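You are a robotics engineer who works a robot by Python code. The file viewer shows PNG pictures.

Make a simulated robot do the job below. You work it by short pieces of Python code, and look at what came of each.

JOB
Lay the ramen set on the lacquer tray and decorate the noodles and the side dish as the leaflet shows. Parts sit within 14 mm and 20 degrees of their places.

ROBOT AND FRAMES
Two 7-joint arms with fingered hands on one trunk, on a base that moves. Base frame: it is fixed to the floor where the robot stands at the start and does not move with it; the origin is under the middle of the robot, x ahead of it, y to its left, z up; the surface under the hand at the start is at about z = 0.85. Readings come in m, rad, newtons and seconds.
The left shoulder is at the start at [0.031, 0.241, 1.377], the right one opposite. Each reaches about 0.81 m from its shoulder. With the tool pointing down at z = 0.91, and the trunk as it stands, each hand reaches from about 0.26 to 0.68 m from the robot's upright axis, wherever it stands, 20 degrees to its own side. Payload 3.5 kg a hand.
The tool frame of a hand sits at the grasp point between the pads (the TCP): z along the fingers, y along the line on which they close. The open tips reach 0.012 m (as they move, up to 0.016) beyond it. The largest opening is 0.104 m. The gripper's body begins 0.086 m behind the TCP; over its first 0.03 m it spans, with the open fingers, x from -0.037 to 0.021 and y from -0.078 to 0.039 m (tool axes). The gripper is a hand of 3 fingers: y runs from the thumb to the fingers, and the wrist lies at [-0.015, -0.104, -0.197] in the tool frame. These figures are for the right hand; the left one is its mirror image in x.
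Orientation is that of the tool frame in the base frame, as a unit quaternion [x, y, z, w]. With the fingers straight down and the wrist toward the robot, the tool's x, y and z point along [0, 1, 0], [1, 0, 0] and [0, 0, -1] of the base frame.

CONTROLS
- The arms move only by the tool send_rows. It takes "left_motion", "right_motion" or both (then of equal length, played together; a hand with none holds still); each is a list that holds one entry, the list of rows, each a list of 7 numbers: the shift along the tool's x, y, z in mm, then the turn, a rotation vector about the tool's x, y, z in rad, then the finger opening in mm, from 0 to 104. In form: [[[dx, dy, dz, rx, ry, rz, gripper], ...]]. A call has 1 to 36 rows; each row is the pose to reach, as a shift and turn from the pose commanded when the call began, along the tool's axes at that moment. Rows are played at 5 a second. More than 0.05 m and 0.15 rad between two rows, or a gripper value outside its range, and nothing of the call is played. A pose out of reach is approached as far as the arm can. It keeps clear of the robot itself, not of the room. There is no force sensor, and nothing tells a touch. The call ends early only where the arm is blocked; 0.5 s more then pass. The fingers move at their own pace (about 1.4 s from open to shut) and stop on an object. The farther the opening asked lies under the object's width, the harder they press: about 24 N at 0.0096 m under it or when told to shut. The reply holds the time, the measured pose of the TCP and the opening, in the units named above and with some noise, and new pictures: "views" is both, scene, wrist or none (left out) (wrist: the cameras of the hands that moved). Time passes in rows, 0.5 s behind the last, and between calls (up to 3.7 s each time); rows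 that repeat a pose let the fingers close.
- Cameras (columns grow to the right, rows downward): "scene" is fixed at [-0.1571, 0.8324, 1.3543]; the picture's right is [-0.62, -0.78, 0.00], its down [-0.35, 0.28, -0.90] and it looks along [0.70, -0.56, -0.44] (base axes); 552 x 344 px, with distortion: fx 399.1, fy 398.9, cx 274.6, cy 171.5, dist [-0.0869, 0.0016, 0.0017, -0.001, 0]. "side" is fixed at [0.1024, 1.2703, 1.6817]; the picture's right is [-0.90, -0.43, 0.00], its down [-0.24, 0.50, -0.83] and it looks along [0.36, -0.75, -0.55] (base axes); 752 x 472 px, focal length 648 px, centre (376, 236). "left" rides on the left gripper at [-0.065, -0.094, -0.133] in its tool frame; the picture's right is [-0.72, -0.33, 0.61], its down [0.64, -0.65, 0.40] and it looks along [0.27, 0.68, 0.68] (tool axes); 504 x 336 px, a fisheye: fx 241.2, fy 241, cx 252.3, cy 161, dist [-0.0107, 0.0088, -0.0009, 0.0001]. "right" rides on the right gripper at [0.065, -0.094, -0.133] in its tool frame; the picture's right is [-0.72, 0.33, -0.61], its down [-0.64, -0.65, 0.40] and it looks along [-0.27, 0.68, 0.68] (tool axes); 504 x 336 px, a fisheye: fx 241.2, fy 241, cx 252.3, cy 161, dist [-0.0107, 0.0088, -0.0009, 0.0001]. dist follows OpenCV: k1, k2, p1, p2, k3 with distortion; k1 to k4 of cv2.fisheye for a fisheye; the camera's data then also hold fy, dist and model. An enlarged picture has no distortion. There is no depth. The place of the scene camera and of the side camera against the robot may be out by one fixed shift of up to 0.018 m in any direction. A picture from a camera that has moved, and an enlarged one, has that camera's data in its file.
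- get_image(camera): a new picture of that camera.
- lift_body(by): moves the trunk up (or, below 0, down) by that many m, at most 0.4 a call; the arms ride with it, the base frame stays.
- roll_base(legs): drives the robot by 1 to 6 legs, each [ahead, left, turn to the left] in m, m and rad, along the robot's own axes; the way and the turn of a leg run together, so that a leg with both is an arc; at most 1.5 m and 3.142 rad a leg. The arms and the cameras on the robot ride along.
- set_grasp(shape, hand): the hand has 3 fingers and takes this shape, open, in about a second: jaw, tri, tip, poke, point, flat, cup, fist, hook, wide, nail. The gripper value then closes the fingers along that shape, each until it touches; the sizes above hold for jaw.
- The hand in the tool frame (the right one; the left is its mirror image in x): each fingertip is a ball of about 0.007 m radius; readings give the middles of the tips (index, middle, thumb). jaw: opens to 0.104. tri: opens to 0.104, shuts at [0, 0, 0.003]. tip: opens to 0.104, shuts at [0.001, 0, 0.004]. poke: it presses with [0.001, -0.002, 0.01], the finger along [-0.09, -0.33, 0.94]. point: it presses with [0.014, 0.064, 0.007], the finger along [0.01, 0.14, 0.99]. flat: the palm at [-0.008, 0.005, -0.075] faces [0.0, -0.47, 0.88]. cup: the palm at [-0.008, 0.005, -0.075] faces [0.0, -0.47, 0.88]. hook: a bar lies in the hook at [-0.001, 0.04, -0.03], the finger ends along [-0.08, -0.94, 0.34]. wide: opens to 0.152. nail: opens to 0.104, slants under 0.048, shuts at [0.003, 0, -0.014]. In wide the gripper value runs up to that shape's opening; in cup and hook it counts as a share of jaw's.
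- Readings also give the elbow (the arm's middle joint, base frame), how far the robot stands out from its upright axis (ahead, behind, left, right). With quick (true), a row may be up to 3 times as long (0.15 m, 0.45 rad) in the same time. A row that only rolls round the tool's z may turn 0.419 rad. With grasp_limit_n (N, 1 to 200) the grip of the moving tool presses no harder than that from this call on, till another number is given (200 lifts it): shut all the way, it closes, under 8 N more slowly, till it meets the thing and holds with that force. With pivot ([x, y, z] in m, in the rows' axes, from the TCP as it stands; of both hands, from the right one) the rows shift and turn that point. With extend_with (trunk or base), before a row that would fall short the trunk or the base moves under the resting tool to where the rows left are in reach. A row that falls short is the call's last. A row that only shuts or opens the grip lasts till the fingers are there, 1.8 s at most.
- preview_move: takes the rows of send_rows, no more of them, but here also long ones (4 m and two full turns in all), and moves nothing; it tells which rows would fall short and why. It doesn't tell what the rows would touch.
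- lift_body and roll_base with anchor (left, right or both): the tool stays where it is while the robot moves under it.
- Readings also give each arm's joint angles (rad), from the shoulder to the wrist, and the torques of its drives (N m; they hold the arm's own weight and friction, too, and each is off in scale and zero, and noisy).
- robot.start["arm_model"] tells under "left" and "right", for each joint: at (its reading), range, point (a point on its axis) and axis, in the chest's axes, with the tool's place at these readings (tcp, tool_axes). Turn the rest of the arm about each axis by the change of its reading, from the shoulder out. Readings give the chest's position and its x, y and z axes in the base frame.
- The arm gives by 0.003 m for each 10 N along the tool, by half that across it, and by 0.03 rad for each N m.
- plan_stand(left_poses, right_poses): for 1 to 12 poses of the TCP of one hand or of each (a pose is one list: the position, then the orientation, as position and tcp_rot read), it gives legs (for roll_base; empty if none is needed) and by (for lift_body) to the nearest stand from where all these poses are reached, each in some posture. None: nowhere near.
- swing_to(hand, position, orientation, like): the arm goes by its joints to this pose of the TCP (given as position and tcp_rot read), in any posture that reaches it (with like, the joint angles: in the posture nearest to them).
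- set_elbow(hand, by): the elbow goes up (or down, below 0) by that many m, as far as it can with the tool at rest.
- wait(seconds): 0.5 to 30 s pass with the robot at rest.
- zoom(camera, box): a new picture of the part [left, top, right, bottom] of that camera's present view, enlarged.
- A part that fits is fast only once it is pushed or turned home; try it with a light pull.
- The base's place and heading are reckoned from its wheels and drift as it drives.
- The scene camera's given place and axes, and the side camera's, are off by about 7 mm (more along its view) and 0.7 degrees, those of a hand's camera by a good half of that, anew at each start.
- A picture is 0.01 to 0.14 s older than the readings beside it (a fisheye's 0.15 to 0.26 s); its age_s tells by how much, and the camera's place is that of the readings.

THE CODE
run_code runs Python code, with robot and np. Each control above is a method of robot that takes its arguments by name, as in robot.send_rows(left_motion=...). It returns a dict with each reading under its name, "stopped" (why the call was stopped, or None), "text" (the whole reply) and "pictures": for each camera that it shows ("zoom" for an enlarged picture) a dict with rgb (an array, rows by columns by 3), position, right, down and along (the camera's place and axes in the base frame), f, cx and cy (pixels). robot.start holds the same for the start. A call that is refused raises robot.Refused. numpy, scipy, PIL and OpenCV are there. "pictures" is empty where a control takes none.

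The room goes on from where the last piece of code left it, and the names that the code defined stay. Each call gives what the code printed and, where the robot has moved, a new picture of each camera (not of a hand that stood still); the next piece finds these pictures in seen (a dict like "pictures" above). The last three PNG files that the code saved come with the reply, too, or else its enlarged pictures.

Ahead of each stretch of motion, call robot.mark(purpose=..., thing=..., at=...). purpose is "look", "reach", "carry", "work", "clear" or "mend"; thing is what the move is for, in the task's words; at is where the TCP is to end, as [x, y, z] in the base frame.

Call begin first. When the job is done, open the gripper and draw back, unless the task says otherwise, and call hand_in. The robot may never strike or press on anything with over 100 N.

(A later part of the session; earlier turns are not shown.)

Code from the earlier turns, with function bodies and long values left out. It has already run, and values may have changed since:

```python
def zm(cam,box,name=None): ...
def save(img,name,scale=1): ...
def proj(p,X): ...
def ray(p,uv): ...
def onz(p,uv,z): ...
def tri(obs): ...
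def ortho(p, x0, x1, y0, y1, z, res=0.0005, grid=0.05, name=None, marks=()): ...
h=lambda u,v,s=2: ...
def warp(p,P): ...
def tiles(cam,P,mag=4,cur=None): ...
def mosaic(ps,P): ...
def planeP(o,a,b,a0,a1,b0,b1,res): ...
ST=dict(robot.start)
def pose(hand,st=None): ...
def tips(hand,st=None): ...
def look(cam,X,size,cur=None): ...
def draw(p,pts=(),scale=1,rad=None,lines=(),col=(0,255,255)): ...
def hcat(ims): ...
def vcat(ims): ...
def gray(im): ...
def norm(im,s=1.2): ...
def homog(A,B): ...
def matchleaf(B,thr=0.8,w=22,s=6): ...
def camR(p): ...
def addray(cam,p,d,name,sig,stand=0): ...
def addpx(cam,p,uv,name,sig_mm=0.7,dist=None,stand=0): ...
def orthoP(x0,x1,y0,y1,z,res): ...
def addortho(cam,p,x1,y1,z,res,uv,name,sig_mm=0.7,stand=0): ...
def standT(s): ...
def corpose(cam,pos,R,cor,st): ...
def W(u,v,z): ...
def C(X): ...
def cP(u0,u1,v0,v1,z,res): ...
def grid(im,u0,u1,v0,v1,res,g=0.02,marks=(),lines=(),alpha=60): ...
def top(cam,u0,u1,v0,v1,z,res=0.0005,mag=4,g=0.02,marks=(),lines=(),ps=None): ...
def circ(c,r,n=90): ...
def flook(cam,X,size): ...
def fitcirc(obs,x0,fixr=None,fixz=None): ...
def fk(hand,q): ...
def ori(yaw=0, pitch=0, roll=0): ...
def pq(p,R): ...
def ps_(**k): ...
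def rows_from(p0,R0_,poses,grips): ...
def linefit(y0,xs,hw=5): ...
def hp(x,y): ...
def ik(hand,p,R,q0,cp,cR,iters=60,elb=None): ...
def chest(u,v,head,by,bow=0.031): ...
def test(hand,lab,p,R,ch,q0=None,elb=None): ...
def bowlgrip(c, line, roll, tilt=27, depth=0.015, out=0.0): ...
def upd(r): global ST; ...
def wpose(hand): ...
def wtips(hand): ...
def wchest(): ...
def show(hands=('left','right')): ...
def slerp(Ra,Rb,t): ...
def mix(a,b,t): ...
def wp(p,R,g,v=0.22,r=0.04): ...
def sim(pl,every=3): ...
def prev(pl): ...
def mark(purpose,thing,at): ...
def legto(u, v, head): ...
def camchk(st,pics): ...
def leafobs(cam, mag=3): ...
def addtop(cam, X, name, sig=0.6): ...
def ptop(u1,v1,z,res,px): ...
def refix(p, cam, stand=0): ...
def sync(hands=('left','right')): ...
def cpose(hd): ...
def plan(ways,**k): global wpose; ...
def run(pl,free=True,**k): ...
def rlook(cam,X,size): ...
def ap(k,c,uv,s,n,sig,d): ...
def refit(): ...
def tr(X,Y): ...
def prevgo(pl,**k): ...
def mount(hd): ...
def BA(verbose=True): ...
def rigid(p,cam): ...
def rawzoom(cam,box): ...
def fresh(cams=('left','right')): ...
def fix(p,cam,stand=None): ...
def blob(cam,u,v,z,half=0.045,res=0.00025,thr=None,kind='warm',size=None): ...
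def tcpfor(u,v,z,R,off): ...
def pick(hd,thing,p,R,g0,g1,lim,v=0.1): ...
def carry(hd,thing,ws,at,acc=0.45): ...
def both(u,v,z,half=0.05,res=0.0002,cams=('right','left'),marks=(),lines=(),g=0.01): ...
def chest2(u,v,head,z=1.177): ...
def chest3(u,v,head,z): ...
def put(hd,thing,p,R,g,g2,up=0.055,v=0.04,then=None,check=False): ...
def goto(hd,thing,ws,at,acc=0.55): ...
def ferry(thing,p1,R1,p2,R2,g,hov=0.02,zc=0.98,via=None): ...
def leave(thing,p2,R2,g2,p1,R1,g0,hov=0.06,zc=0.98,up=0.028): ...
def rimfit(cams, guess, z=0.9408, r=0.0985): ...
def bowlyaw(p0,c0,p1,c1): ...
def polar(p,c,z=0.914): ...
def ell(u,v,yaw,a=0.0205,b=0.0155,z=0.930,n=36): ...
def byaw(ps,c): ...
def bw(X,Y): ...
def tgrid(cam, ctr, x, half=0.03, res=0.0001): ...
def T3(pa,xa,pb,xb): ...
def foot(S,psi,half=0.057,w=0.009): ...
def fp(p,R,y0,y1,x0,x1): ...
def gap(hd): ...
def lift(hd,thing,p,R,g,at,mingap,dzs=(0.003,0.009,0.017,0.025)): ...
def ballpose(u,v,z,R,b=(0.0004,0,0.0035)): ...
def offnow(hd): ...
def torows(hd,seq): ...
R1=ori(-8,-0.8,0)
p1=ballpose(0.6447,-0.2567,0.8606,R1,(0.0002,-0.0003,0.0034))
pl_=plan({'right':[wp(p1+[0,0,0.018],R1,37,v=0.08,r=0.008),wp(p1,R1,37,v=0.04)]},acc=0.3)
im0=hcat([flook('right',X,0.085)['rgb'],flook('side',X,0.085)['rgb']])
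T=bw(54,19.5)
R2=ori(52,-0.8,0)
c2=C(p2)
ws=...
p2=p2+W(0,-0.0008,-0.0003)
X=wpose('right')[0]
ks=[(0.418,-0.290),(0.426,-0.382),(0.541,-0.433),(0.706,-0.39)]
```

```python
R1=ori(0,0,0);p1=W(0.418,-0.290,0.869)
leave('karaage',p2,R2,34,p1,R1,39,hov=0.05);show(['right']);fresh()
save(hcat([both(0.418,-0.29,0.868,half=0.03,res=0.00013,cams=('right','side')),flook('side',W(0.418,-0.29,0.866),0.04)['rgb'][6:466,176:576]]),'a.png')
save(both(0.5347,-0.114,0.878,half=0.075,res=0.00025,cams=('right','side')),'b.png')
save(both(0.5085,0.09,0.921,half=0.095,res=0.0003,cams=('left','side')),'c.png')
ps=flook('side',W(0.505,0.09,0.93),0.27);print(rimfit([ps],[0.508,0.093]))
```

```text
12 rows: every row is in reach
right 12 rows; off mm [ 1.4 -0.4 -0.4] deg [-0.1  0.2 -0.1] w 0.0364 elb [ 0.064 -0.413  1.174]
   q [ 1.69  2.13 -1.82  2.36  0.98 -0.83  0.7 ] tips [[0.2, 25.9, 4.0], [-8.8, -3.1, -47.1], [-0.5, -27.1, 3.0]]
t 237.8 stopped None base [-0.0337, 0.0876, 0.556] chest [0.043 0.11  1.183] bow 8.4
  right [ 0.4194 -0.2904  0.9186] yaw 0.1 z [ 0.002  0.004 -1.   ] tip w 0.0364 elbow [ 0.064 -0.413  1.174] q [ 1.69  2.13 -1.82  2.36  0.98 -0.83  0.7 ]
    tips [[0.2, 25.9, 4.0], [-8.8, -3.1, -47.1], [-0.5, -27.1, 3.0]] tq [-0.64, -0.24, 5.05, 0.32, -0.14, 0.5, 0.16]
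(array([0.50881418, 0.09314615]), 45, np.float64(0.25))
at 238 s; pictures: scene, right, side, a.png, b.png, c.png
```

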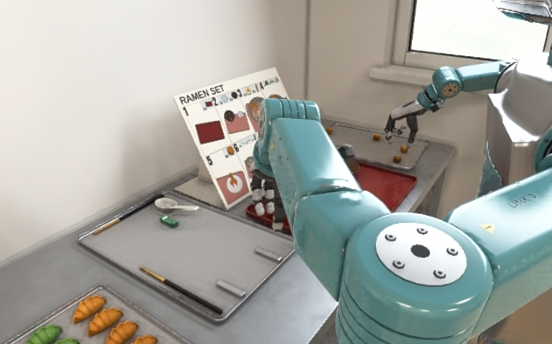

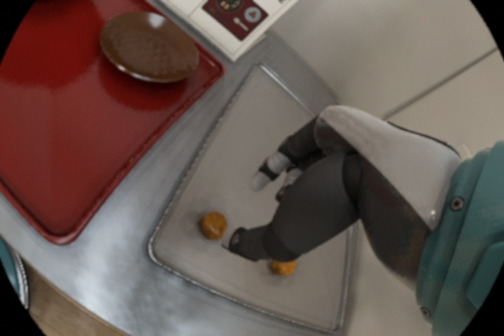

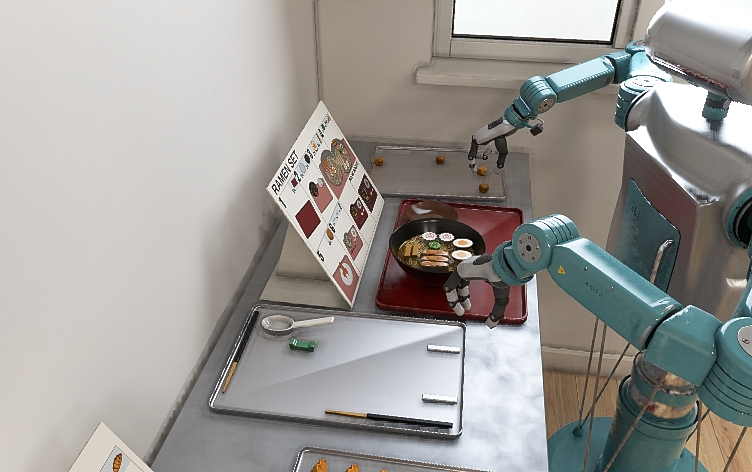

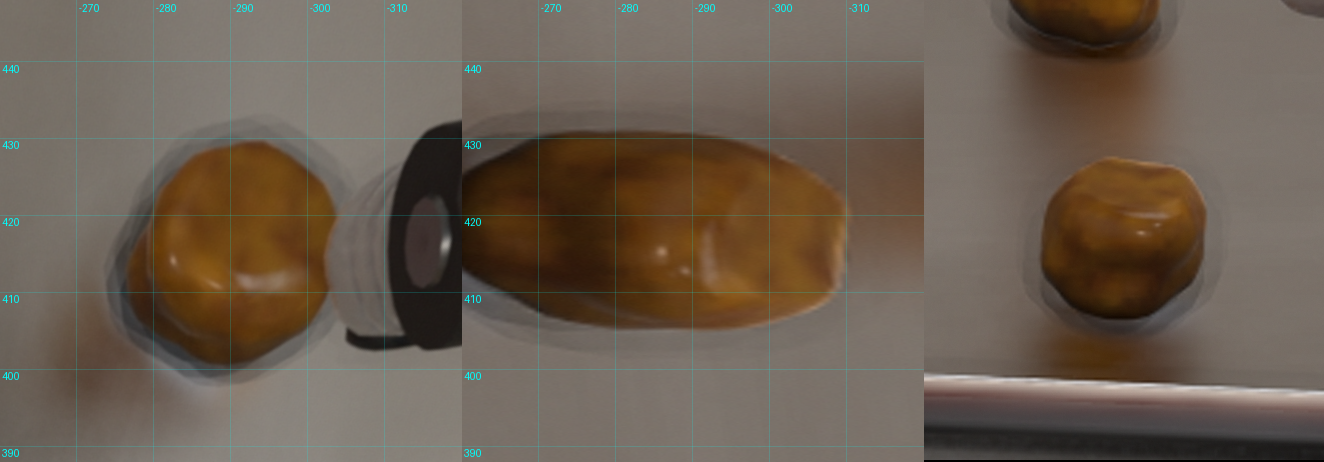

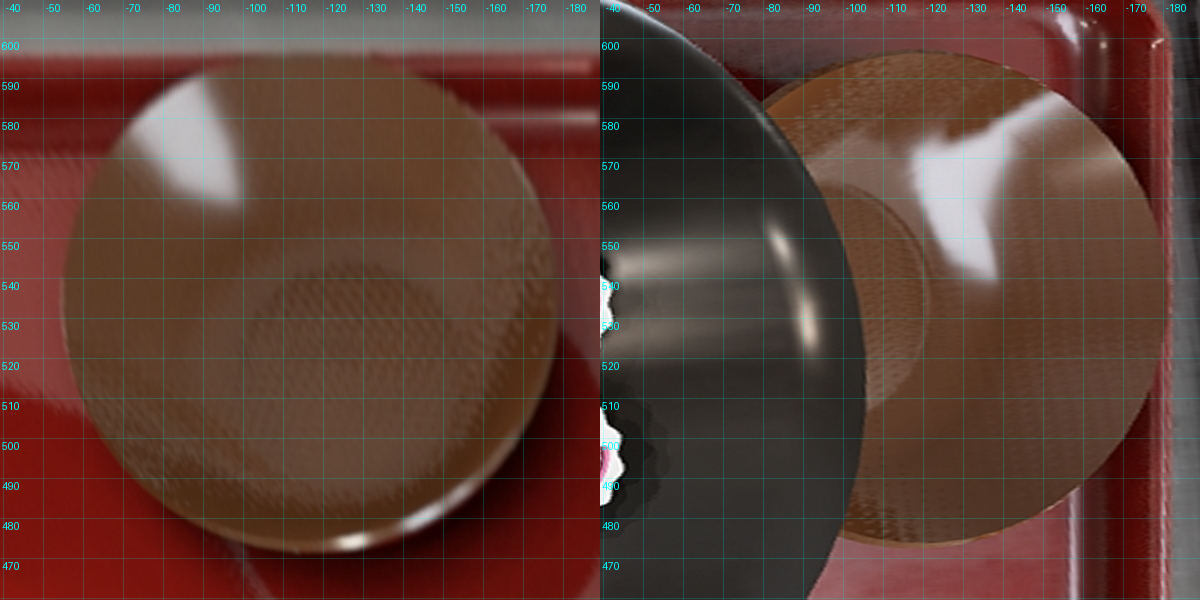

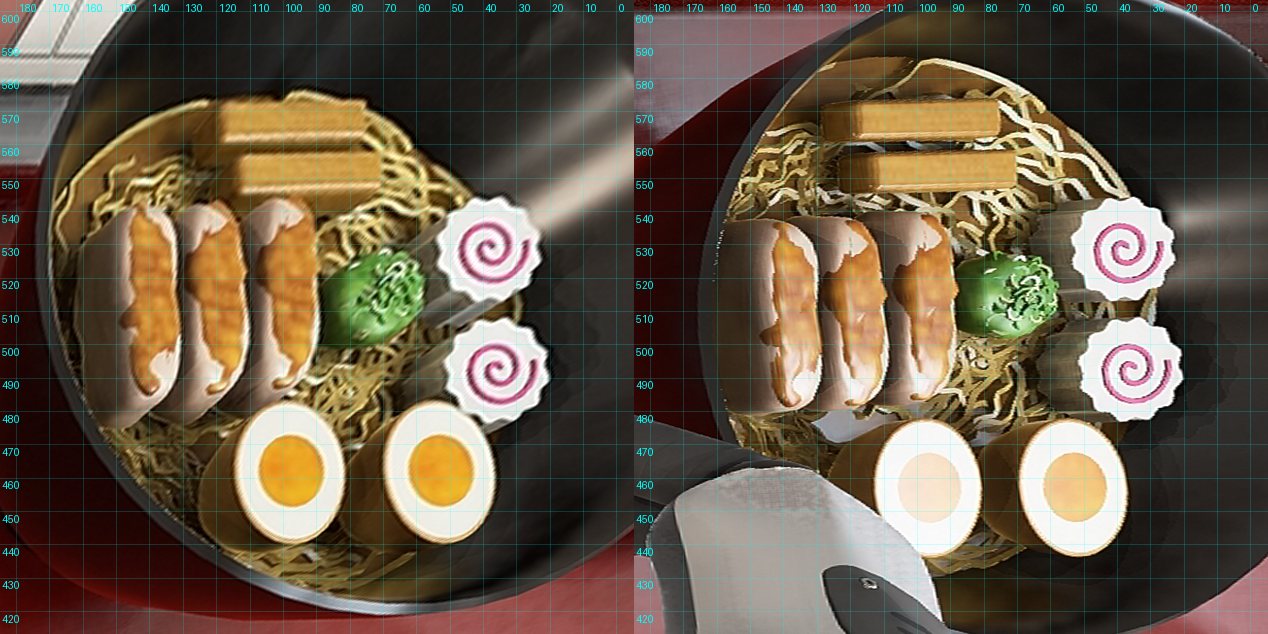

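```python
DC=np.array([0.5347,-0.1168]);DF=0.8605;KB=(0.0,-0.0004,0.0036)
R1=ori(0,0,0);p1=ballpose(0.4175,-0.291,0.8643,R1,KB)
pick('right','karaage',p1,R1,37,0,4);print(gap('right'))
fresh(['right']);X=wpose('right')[0];im0=hcat([flook('right',X,0.07)['rgb'],flook('side',X,0.07)['rgb']])
R2=ori(45,0,0);p2=ballpose(DC[0]+0.016,DC[1],DF+0.0105,R2,KB)
if 34<gap('right')<45:
    lift('right','karaage',p1,R1,0,p2,33,dzs=(0.003,0.009,0.017))
fresh(['right']);X=wpose('right')[0]
save(vcat([im0,hcat([flook('right',X,0.07)['rgb'],flook('side',X,0.07)['rgb']])]),'b.png')
```

```text
right 6 rows; off mm [-0.1  1.6  0.5] deg [-0.1  0.2 -0.1] w 0.0226 elb [ 0.081 -0.415  1.169]
   tips [[-0.7, 14.9, 4.2], [-8.5, -3.3, -48.8], [0.1, -19.5, 2.9]]
34.4
right 3 rows; off mm [-2.2 -0.  -0.2] deg [ 0.3 -0.  -0.2] w 0.0188 elb [ 0.071 -0.414  1.167]
   tips [[0.6, 16.1, 3.3], [-8.2, -2.2, -54.4], [0.1, -19.5, 2.9]]
at 242 s; pictures: scene, right, side, b.png
```

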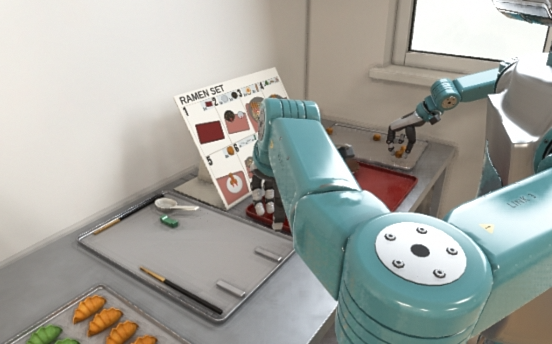

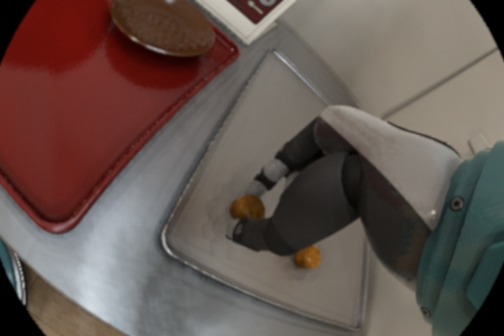

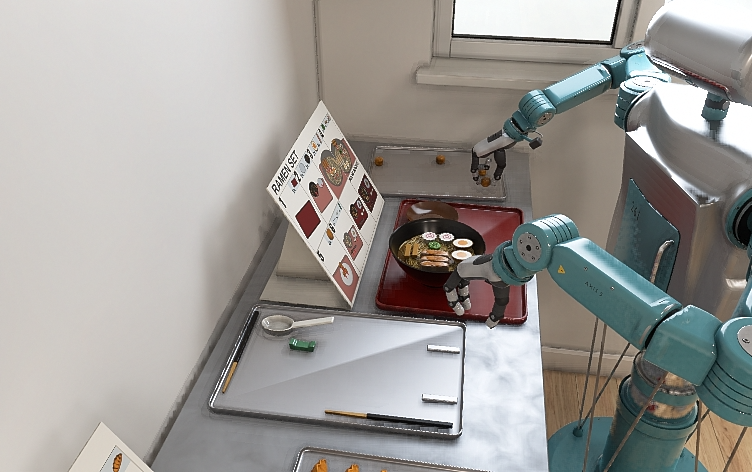

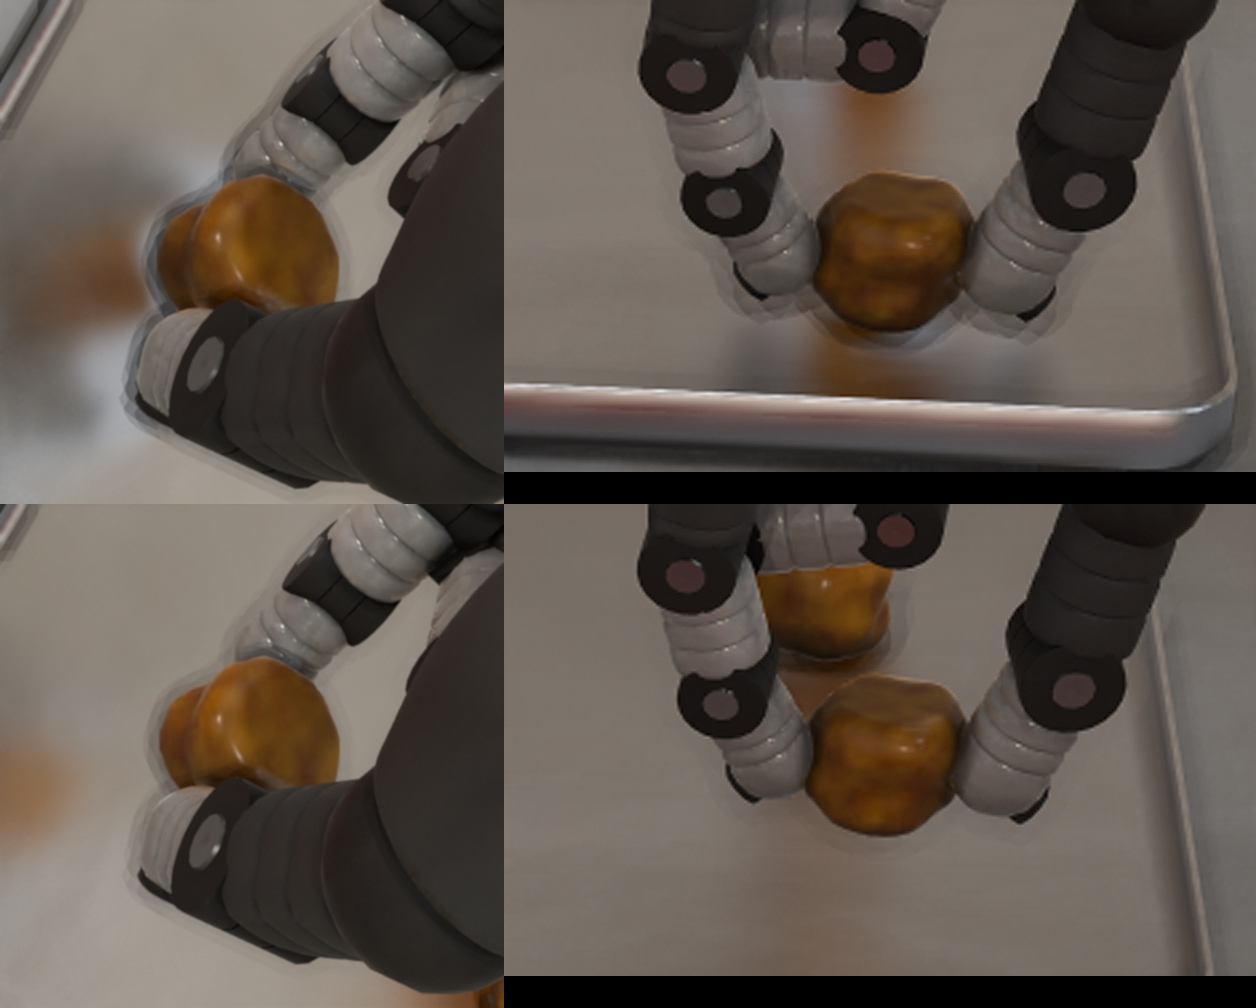

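```python
def held_off(hd):
    t=np.array(ST[hd+'_fingertips']);m=(t[0]+t[2])/2;return (m[0],m[1]+0.0005,0.0036)
p2=ballpose(DC[0]+0.0158,DC[1],DF+0.0105,R2,held_off('right'));c2=C(p2)
ws=[wp(W(0.425,-0.282,0.92),R1,0,v=0.14,r=0.025),wp(W(c2[0]-0.006,c2[1]-0.008,0.92),R2,0,r=0.025),wp(p2+[0,0,0.012],R2,0,v=0.09)]
carry('right','karaage',ws,p2,acc=0.45)
fresh();X=wpose('right')[0];im0=hcat([flook('right',X,0.1)['rgb'],flook('side',X,0.1)['rgb']])
print(gap('right'))
save(im0,'b.png')
save(both(DC[0],DC[1],0.878,half=0.07,res=0.00025,cams=('right','side'),marks=[tuple(DC)]),'a.png')
```

```text
10 rows: every row is in reach
right 10 rows; off mm [ 1.8 -1.4 -1.2] deg [-0.  -0.1 -0.2] w 0.0188 elb [ 0.283 -0.375  1.165]
35.6
at 244 s; pictures: scene, right, side, b.png, a.png
```

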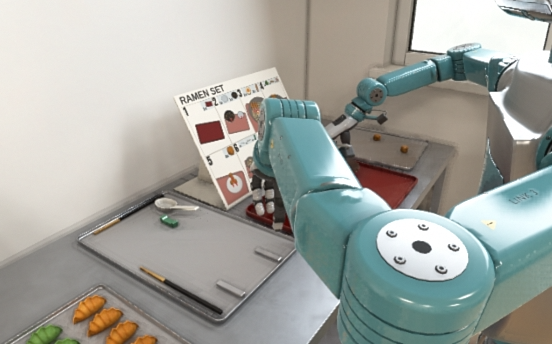

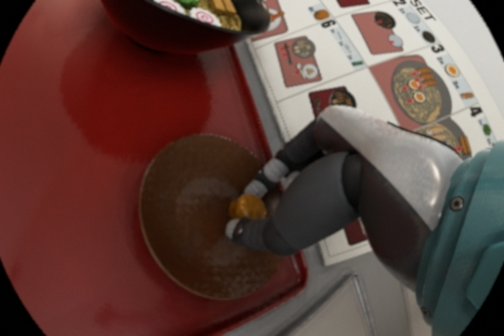

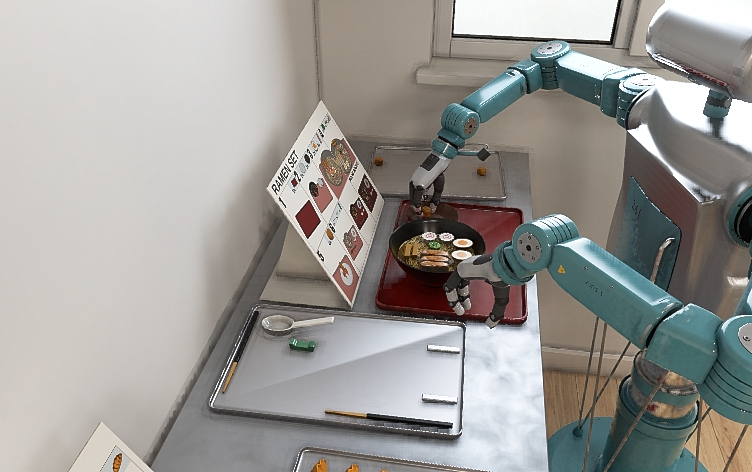

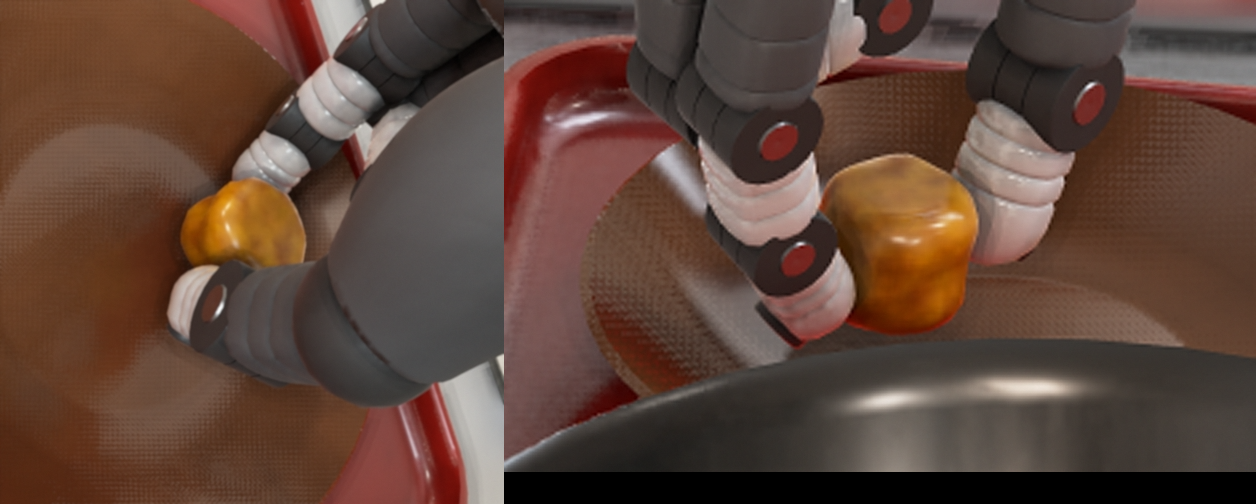

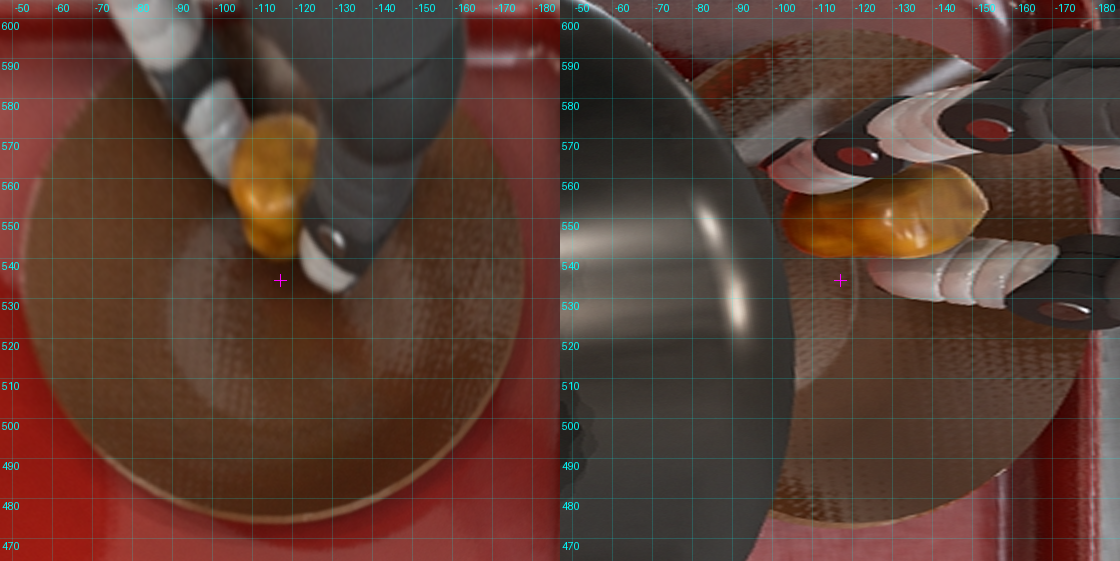

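```python
p2=p2+W(0,0.001,0)
put('right','karaage',p2,R2,0,31);show(['right']);fresh(['right'])
X=wpose('right')[0];im0=hcat([flook('right',X,0.08)['rgb'],flook('side',X,0.08)['rgb']])
save(im0,'b.png')
def hop(thing,p2,R2,g2,p1,R1,g0,hov=0.05,up=0.028,zc=0.93):
    c1,c2=C(p1),C(p2)
    ws=[wp(p2+[0,0,up],R2,g2,v=0.09,r=0.01),wp(W(c2[0]+(c1[0]-c2[0])*0.12,c2[1]+(c1[1]-c2[1])*0.12,max(zc,c2[2]+up+0.015)),slerp(R2,R1,0.08),g2,v=0.2,r=0.03),wp(p1+[0,0,hov],R1,g0)]
    return goto('right',thing,ws,p1)
R1=ori(-15,0,0);p1=W(0.427,-0.384,0.868)
hop('karaage',p2,R2,31,p1,R1,39);show(['right']);fresh()
save(hcat([both(0.427,-0.384,0.865,half=0.03,res=0.00013,cams=('right','side')),flook('side',W(0.427,-0.384,0.866),0.04)['rgb'][6:466,176:576]]),'a.png')
save(both(DC[0],DC[1],0.881,half=0.07,res=0.00025,cams=('right','side'),marks=[tuple(DC)]),'c.png')
```

```text
right 4 rows; off mm [ 0.4  0.5 -1.1] deg [-0.  -0.1 -0. ] w 0.0374 elb [ 0.289 -0.371  1.161]
   tips [[1.6, 24.2, 3.7], [-9.3, -3.7, -47.7], [-0.3, -24.6, 3.5]]
t 246.1 stopped None base [-0.0337, 0.0876, 0.554] chest [0.042 0.109 1.187] bow 8.3
  right [ 0.552  -0.1147  0.8735] yaw 45.0 z [ 0.002 -0.001 -1.   ] tip w 0.0374 elbow [ 0.289 -0.371  1.161] q [ 1.56  1.35 -1.77  1.88  1.39 -0.6   0.06]
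    tips [[1.6, 24.2, 3.7], [-9.3, -3.7, -47.7], [-0.3, -24.6, 3.5]] tq [7.74, 1.21, 5.45, 0.03, -0.02, 0.79, 0.22]
11 rows: every row is in reach
right 11 rows; off mm [-1.6  0.6  0.3] deg [-0.1  0.2 -0. ] w 0.039 elb [ 0.051 -0.411  1.174]
   q [ 1.72  2.18 -1.81  2.15  1.04 -0.84  0.7 ] tips [[0.4, 26.5, 4.0], [-9.3, -3.7, -47.7], [0.0, -26.3, 2.9]]
t 248.8 stopped None base [-0.0337, 0.0876, 0.556] chest [0.045 0.109 1.182] bow 8.4
  right [ 0.4254 -0.3834  0.9183] yaw -15.0 z [ 0.003  0.004 -1.   ] tip w 0.039 elbow [ 0.051 -0.411  1.174] q [ 1.72  2.18 -1.81  2.15  1.04 -0.84  0.7 ]
    tips [[0.4, 26.5, 4.0], [-9.3, -3.7, -47.7], [0.0, -26.3, 2.9]] tq [-0.72, -0.72, 4.9, -0.03, -0.29, 0.57, 0.23]
at 249 s; pictures: scene, right, side, b.png, a.png, c.png
```

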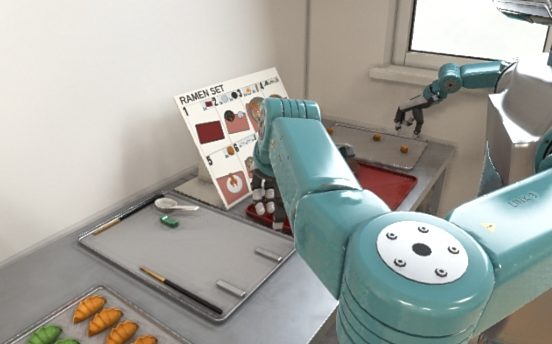

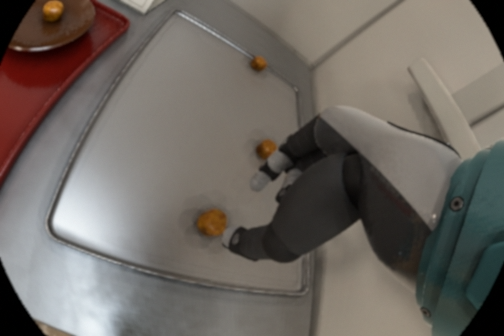

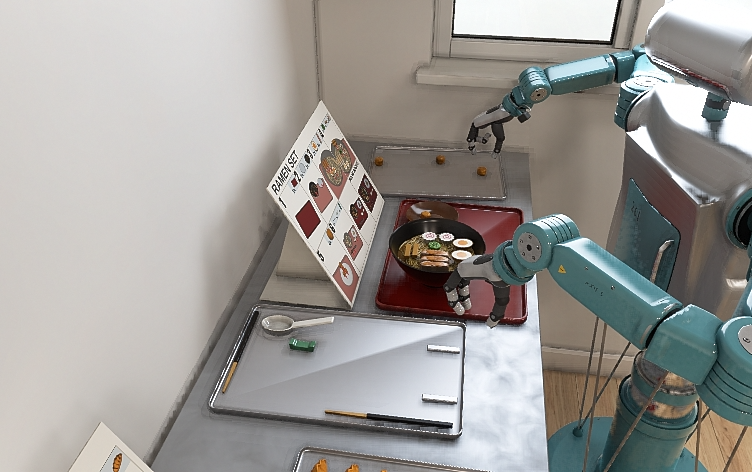

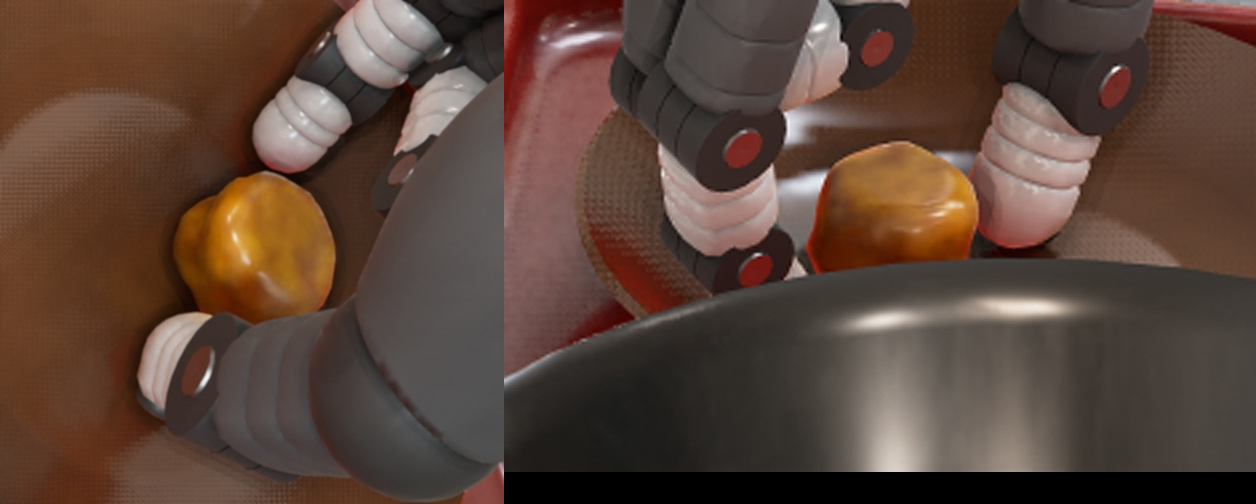

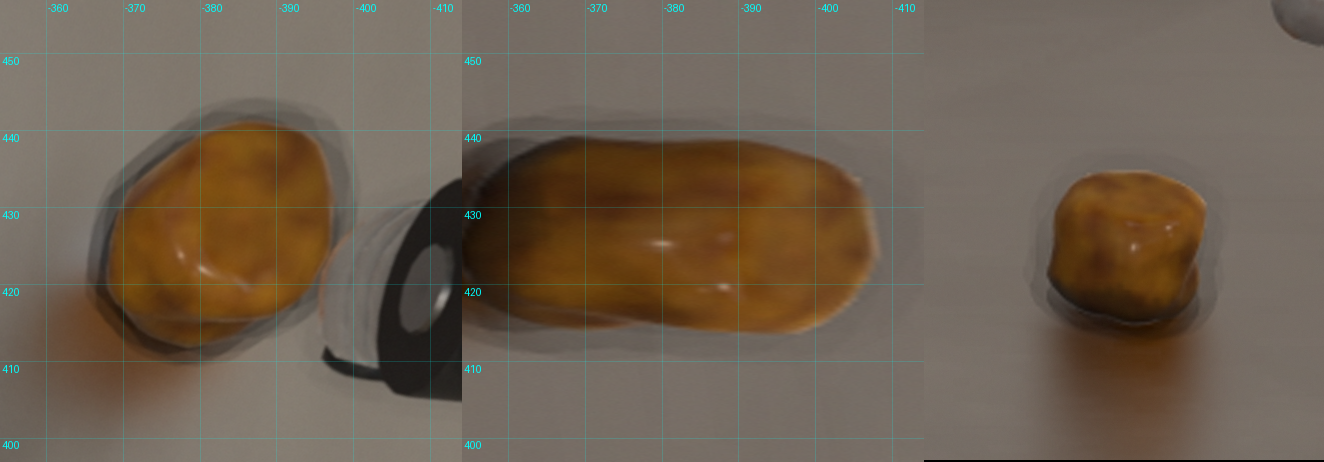

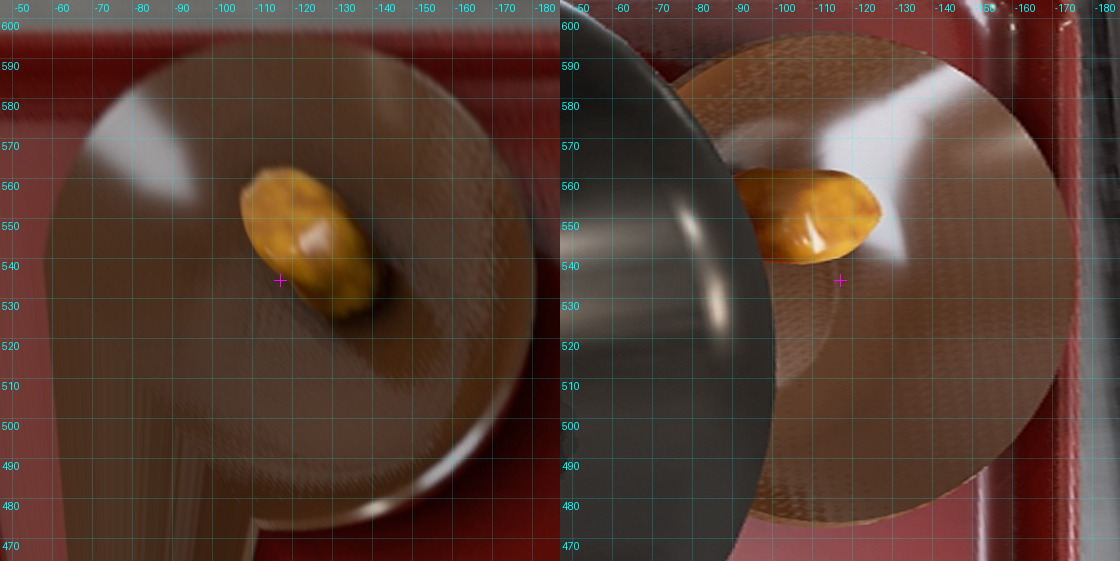

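```python
def kara(u,v,psi,T,psi2,zf,via=None,hov=0.03):
    global p1,R1,p2,R2
    R1=ori(psi,0,0);p1=ballpose(u,v,0.8643,R1,KB)
    pick('right','karaage',p1,R1,36,0,4);print('gap',gap('right'))
    if not 31<gap('right')<44:return False
    R2=ori(psi2,0,0);p2=ballpose(T[0],T[1],zf+0.0105,R2,held_off('right'));c2=C(p2);c1=C(p1);zc=max(0.925,c2[2]+hov+0.015)
    ws=[wp(p1+[0,0,0.012],R1,0,v=0.05,r=0.004),wp(W(c1[0],c1[1]+0.003,zc-0.005),R1,0,v=0.14,r=0.025)]+([wp(W(via[0],via[1],zc),slerp(R1,R2,0.5),0,r=0.06)] if via else [])+[wp(W(c2[0]+(c1[0]-c2[0])*0.03,c2[1]+(c1[1]-c2[1])*0.03,zc),R2,0,r=0.012),wp(p2+[0,0,hov],R2,0,v=0.09)]
    carry('right','karaage',ws,p2,acc=0.45);print('gap',gap('right'),held_off('right'))
    fresh();X=wpose('right')[0]
    save(hcat([flook('right',X,0.1)['rgb'],flook('side',X,0.1)['rgb']]),'b.png');return True
DC=np.array([0.5352,-0.1165])
T=DC+0.0155*np.array([-0.5,0.866])
kara(0.4267,-0.3825,-15,T,30,DF,hov=0.026)
X=wpose('right')[0]
save(hcat([both(DC[0],DC[1],0.881,half=0.04,res=0.00016,cams=('right',),marks=[tuple(DC)]),both(DC[0],DC[1],C(X)[2]+0.0068,half=0.04,res=0.00016,cams=('right','side'),marks=[tuple(T)])]),'a.png')
```

```text
right 6 rows; off mm [-0.3  2.5 -1.3] deg [-0.1  0.1 -0.2] w 0.0203 elb [ 0.06  -0.415  1.159]
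   tips [[-0.6, 15.9, 4.0], [-9.3, -3.3, -48.7], [0.3, -20.9, 3.0]]
gap 36.8
12 rows: every row is in reach
right 12 rows; off mm [-1.2  1.5 -1.1] deg [-0.   0.3  0.3] w 0.0175 elb [ 0.277 -0.378  1.173]
gap 35.4 (np.float64(0.0005), np.float64(-0.0019999999999999996), 0.0036)
at 254 s; pictures: scene, right, side, b.png, a.png
```

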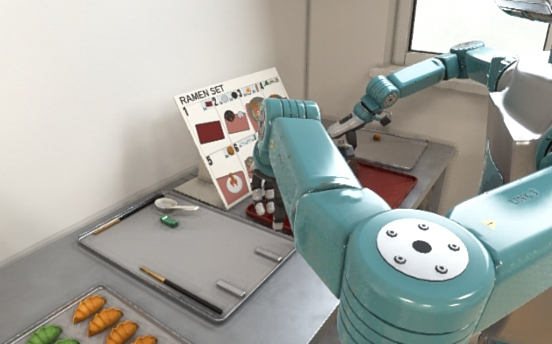

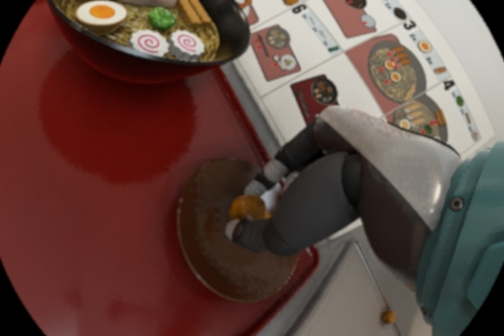

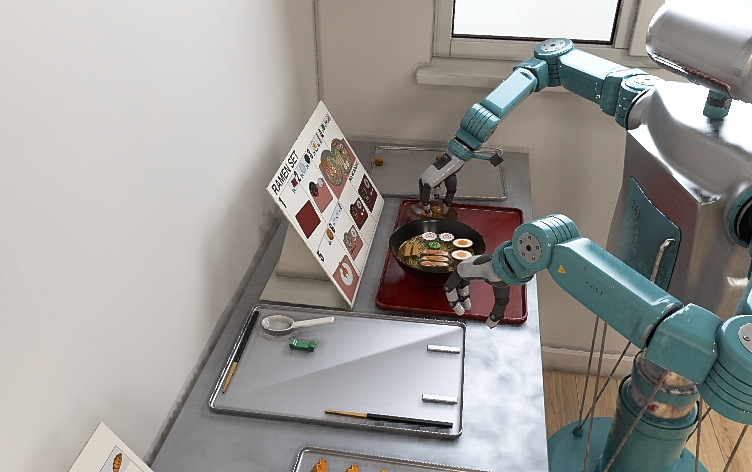

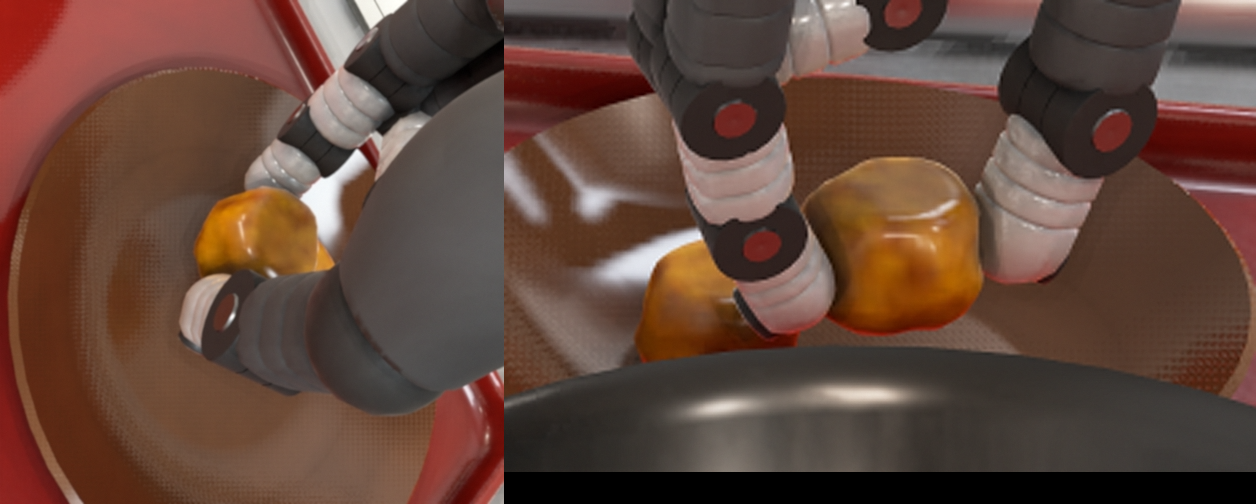

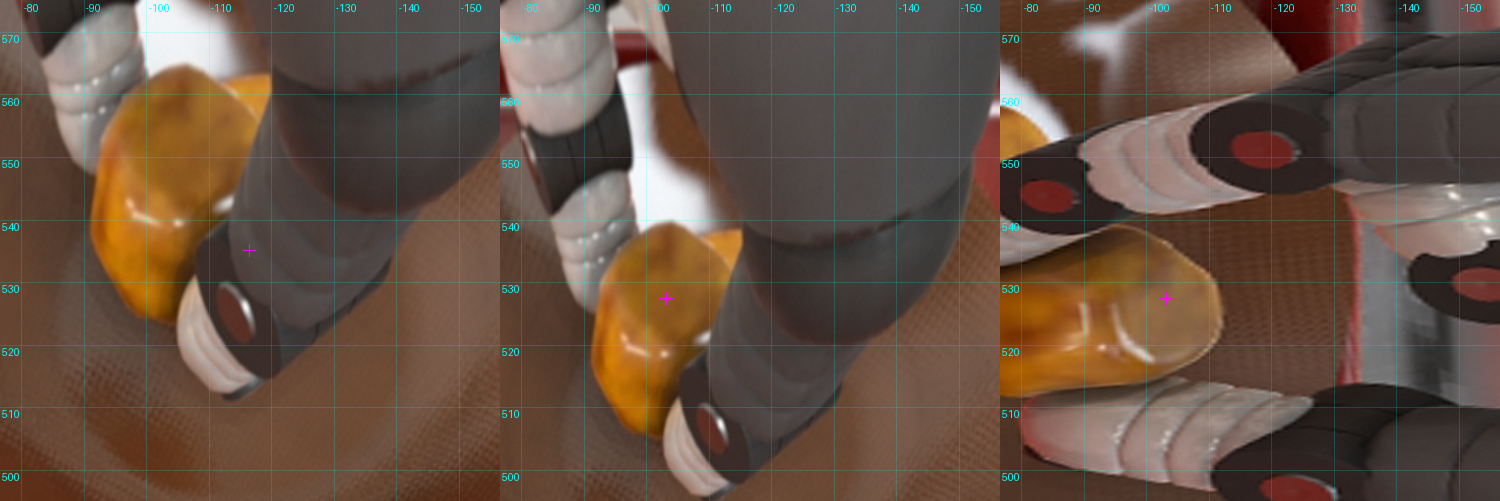

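```python
put('right','karaage',p2,R2,0,28);show(['right']);fresh(['right'])
X=wpose('right')[0];save(hcat([flook('right',X,0.08)['rgb'],flook('side',X,0.08)['rgb']]),'b.png')
R1=ori(-35,0,0);p1=W(0.5415,-0.433,0.868)
hop('karaage',p2,R2,28,p1,R1,39);show(['right']);fresh()
save(hcat([both(0.5415,-0.433,0.865,half=0.03,res=0.00013,cams=('right','side')),flook('side',W(0.5415,-0.433,0.866),0.04)['rgb'][6:466,176:576]]),'a.png')
save(both(DC[0],DC[1],0.881,half=0.05,res=0.0002,cams=('side',),marks=[tuple(DC)]),'c.png')
```

```text
right 5 rows; off mm [-0.1 -0.3  1.2] deg [-0.   0.3  0.3] w 0.0281 elb [ 0.287 -0.375  1.167]
   tips [[-0.2, 22.3, 4.1], [-8.2, -4.0, -50.7], [1.4, -22.2, 2.4]]
t 256.4 stopped None base [-0.0337, 0.0876, 0.556] chest [0.043 0.109 1.186] bow 8.3
  right [ 0.529  -0.1022  0.8758] yaw 29.7 z [-0.002  0.004 -1.   ] tip w 0.0281 elbow [ 0.287 -0.375  1.167] q [ 1.62  1.36 -1.87  2.08  0.91 -0.71  0.76]
    tips [[-0.2, 22.3, 4.1], [-8.2, -4.0, -50.7], [1.4, -22.2, 2.4]] tq [7.53, 0.41, 4.96, 0.34, -0.19, 0.57, 0.18]
12 rows: every row is in reach
right 12 rows; off mm [ 0.7  0.2 -1. ] deg [0.1 0.1 0.1] w 0.0368 elb [ 0.173 -0.416  1.173]
   q [ 1.66  1.76 -1.71  1.72  0.99 -0.98  1.06] tips [[-0.1, 25.2, 4.2], [-8.7, -4.2, -48.6], [0.2, -27.5, 2.4]]
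t 259.2 stopped None base [-0.0337, 0.0876, 0.556] chest [0.044 0.109 1.178] bow 8.7
  right [ 0.5422 -0.4328  0.917 ] yaw -35.1 z [-0.001  0.002 -1.   ] tip w 0.0368 elbow [ 0.173 -0.416  1.173] q [ 1.66  1.76 -1.71  1.72  0.99 -0.98  1.06]
    tips [[-0.1, 25.2, 4.2], [-8.7, -4.2, -48.6], [0.2, -27.5, 2.4]] tq [3.17, 0.92, 5.42, -0.35, -0.44, 0.54, 0.2]
at 259 s; pictures: scene, right, side, b.png, a.png, c.png
```

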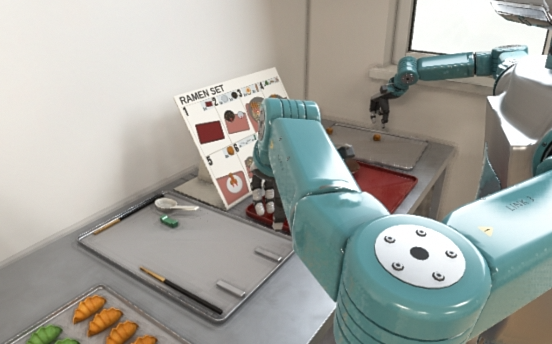

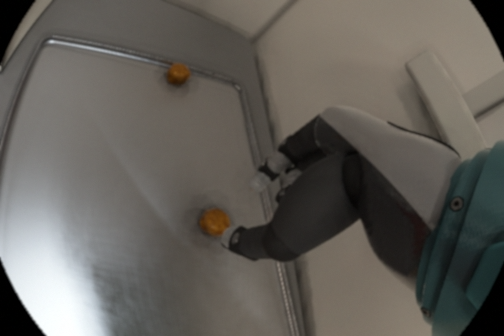

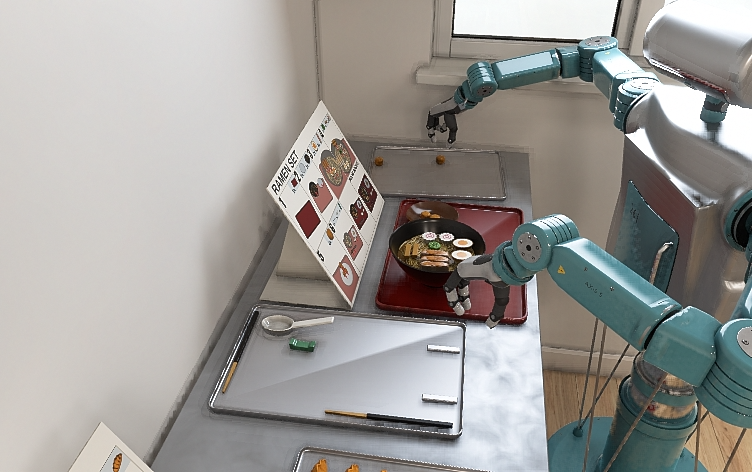

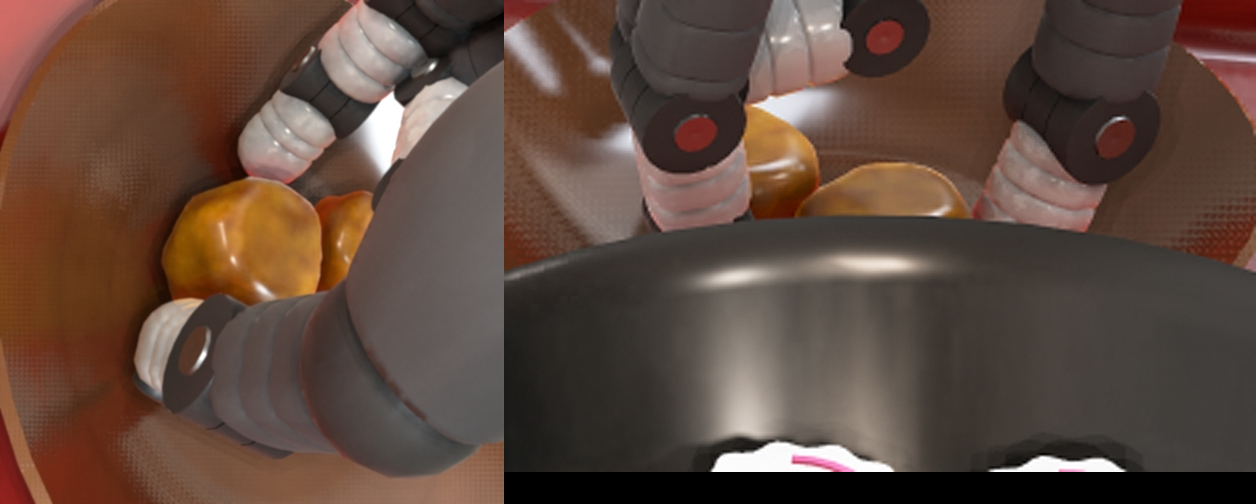

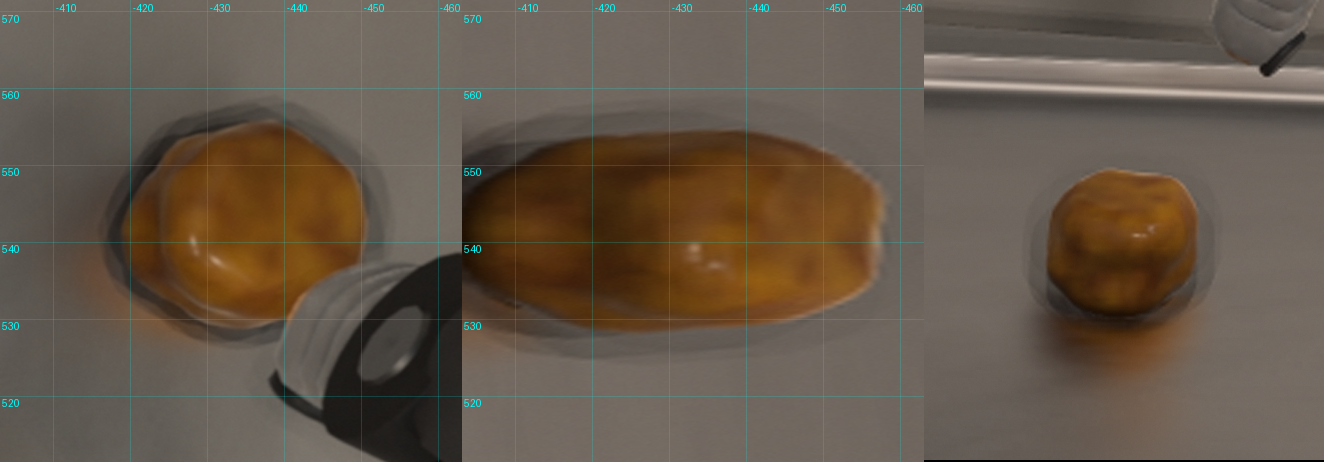

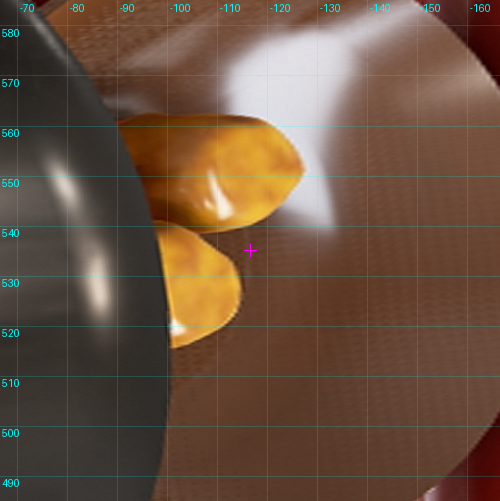

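```python
T=np.array([0.5278,-0.1312])
kara(0.542,-0.4338,-35,T,-30,DF,hov=0.026)
X=wpose('right')[0]
save(hcat([both(DC[0],DC[1],0.881,half=0.04,res=0.00016,cams=('right',),marks=[tuple(DC),tuple(T)]),both(DC[0],DC[1],C(X)[2]+0.0068,half=0.04,res=0.00016,cams=('right','side'),marks=[tuple(T)])]),'a.png')
```

```text
right 6 rows; off mm [ 0.3 -0.2  0.6] deg [ 0.  -0.3  0.1] w 0.0206 elb [ 0.189 -0.412  1.171]
   tips [[0.0, 17.7, 3.5], [-8.2, -3.5, -51.5], [0.4, -18.3, 2.9]]
gap 36.0
12 rows: every row is in reach
right 12 rows; off mm [-0.1 -0.1 -0.9] deg [ 0.1 -0.1  0.1] w 0.0206 elb [ 0.324 -0.345  1.152]
gap 35.7 (np.float64(5e-05), np.float64(0.0003500000000000009), 0.0036)
at 265 s; pictures: scene, right, side, b.png, a.png
```

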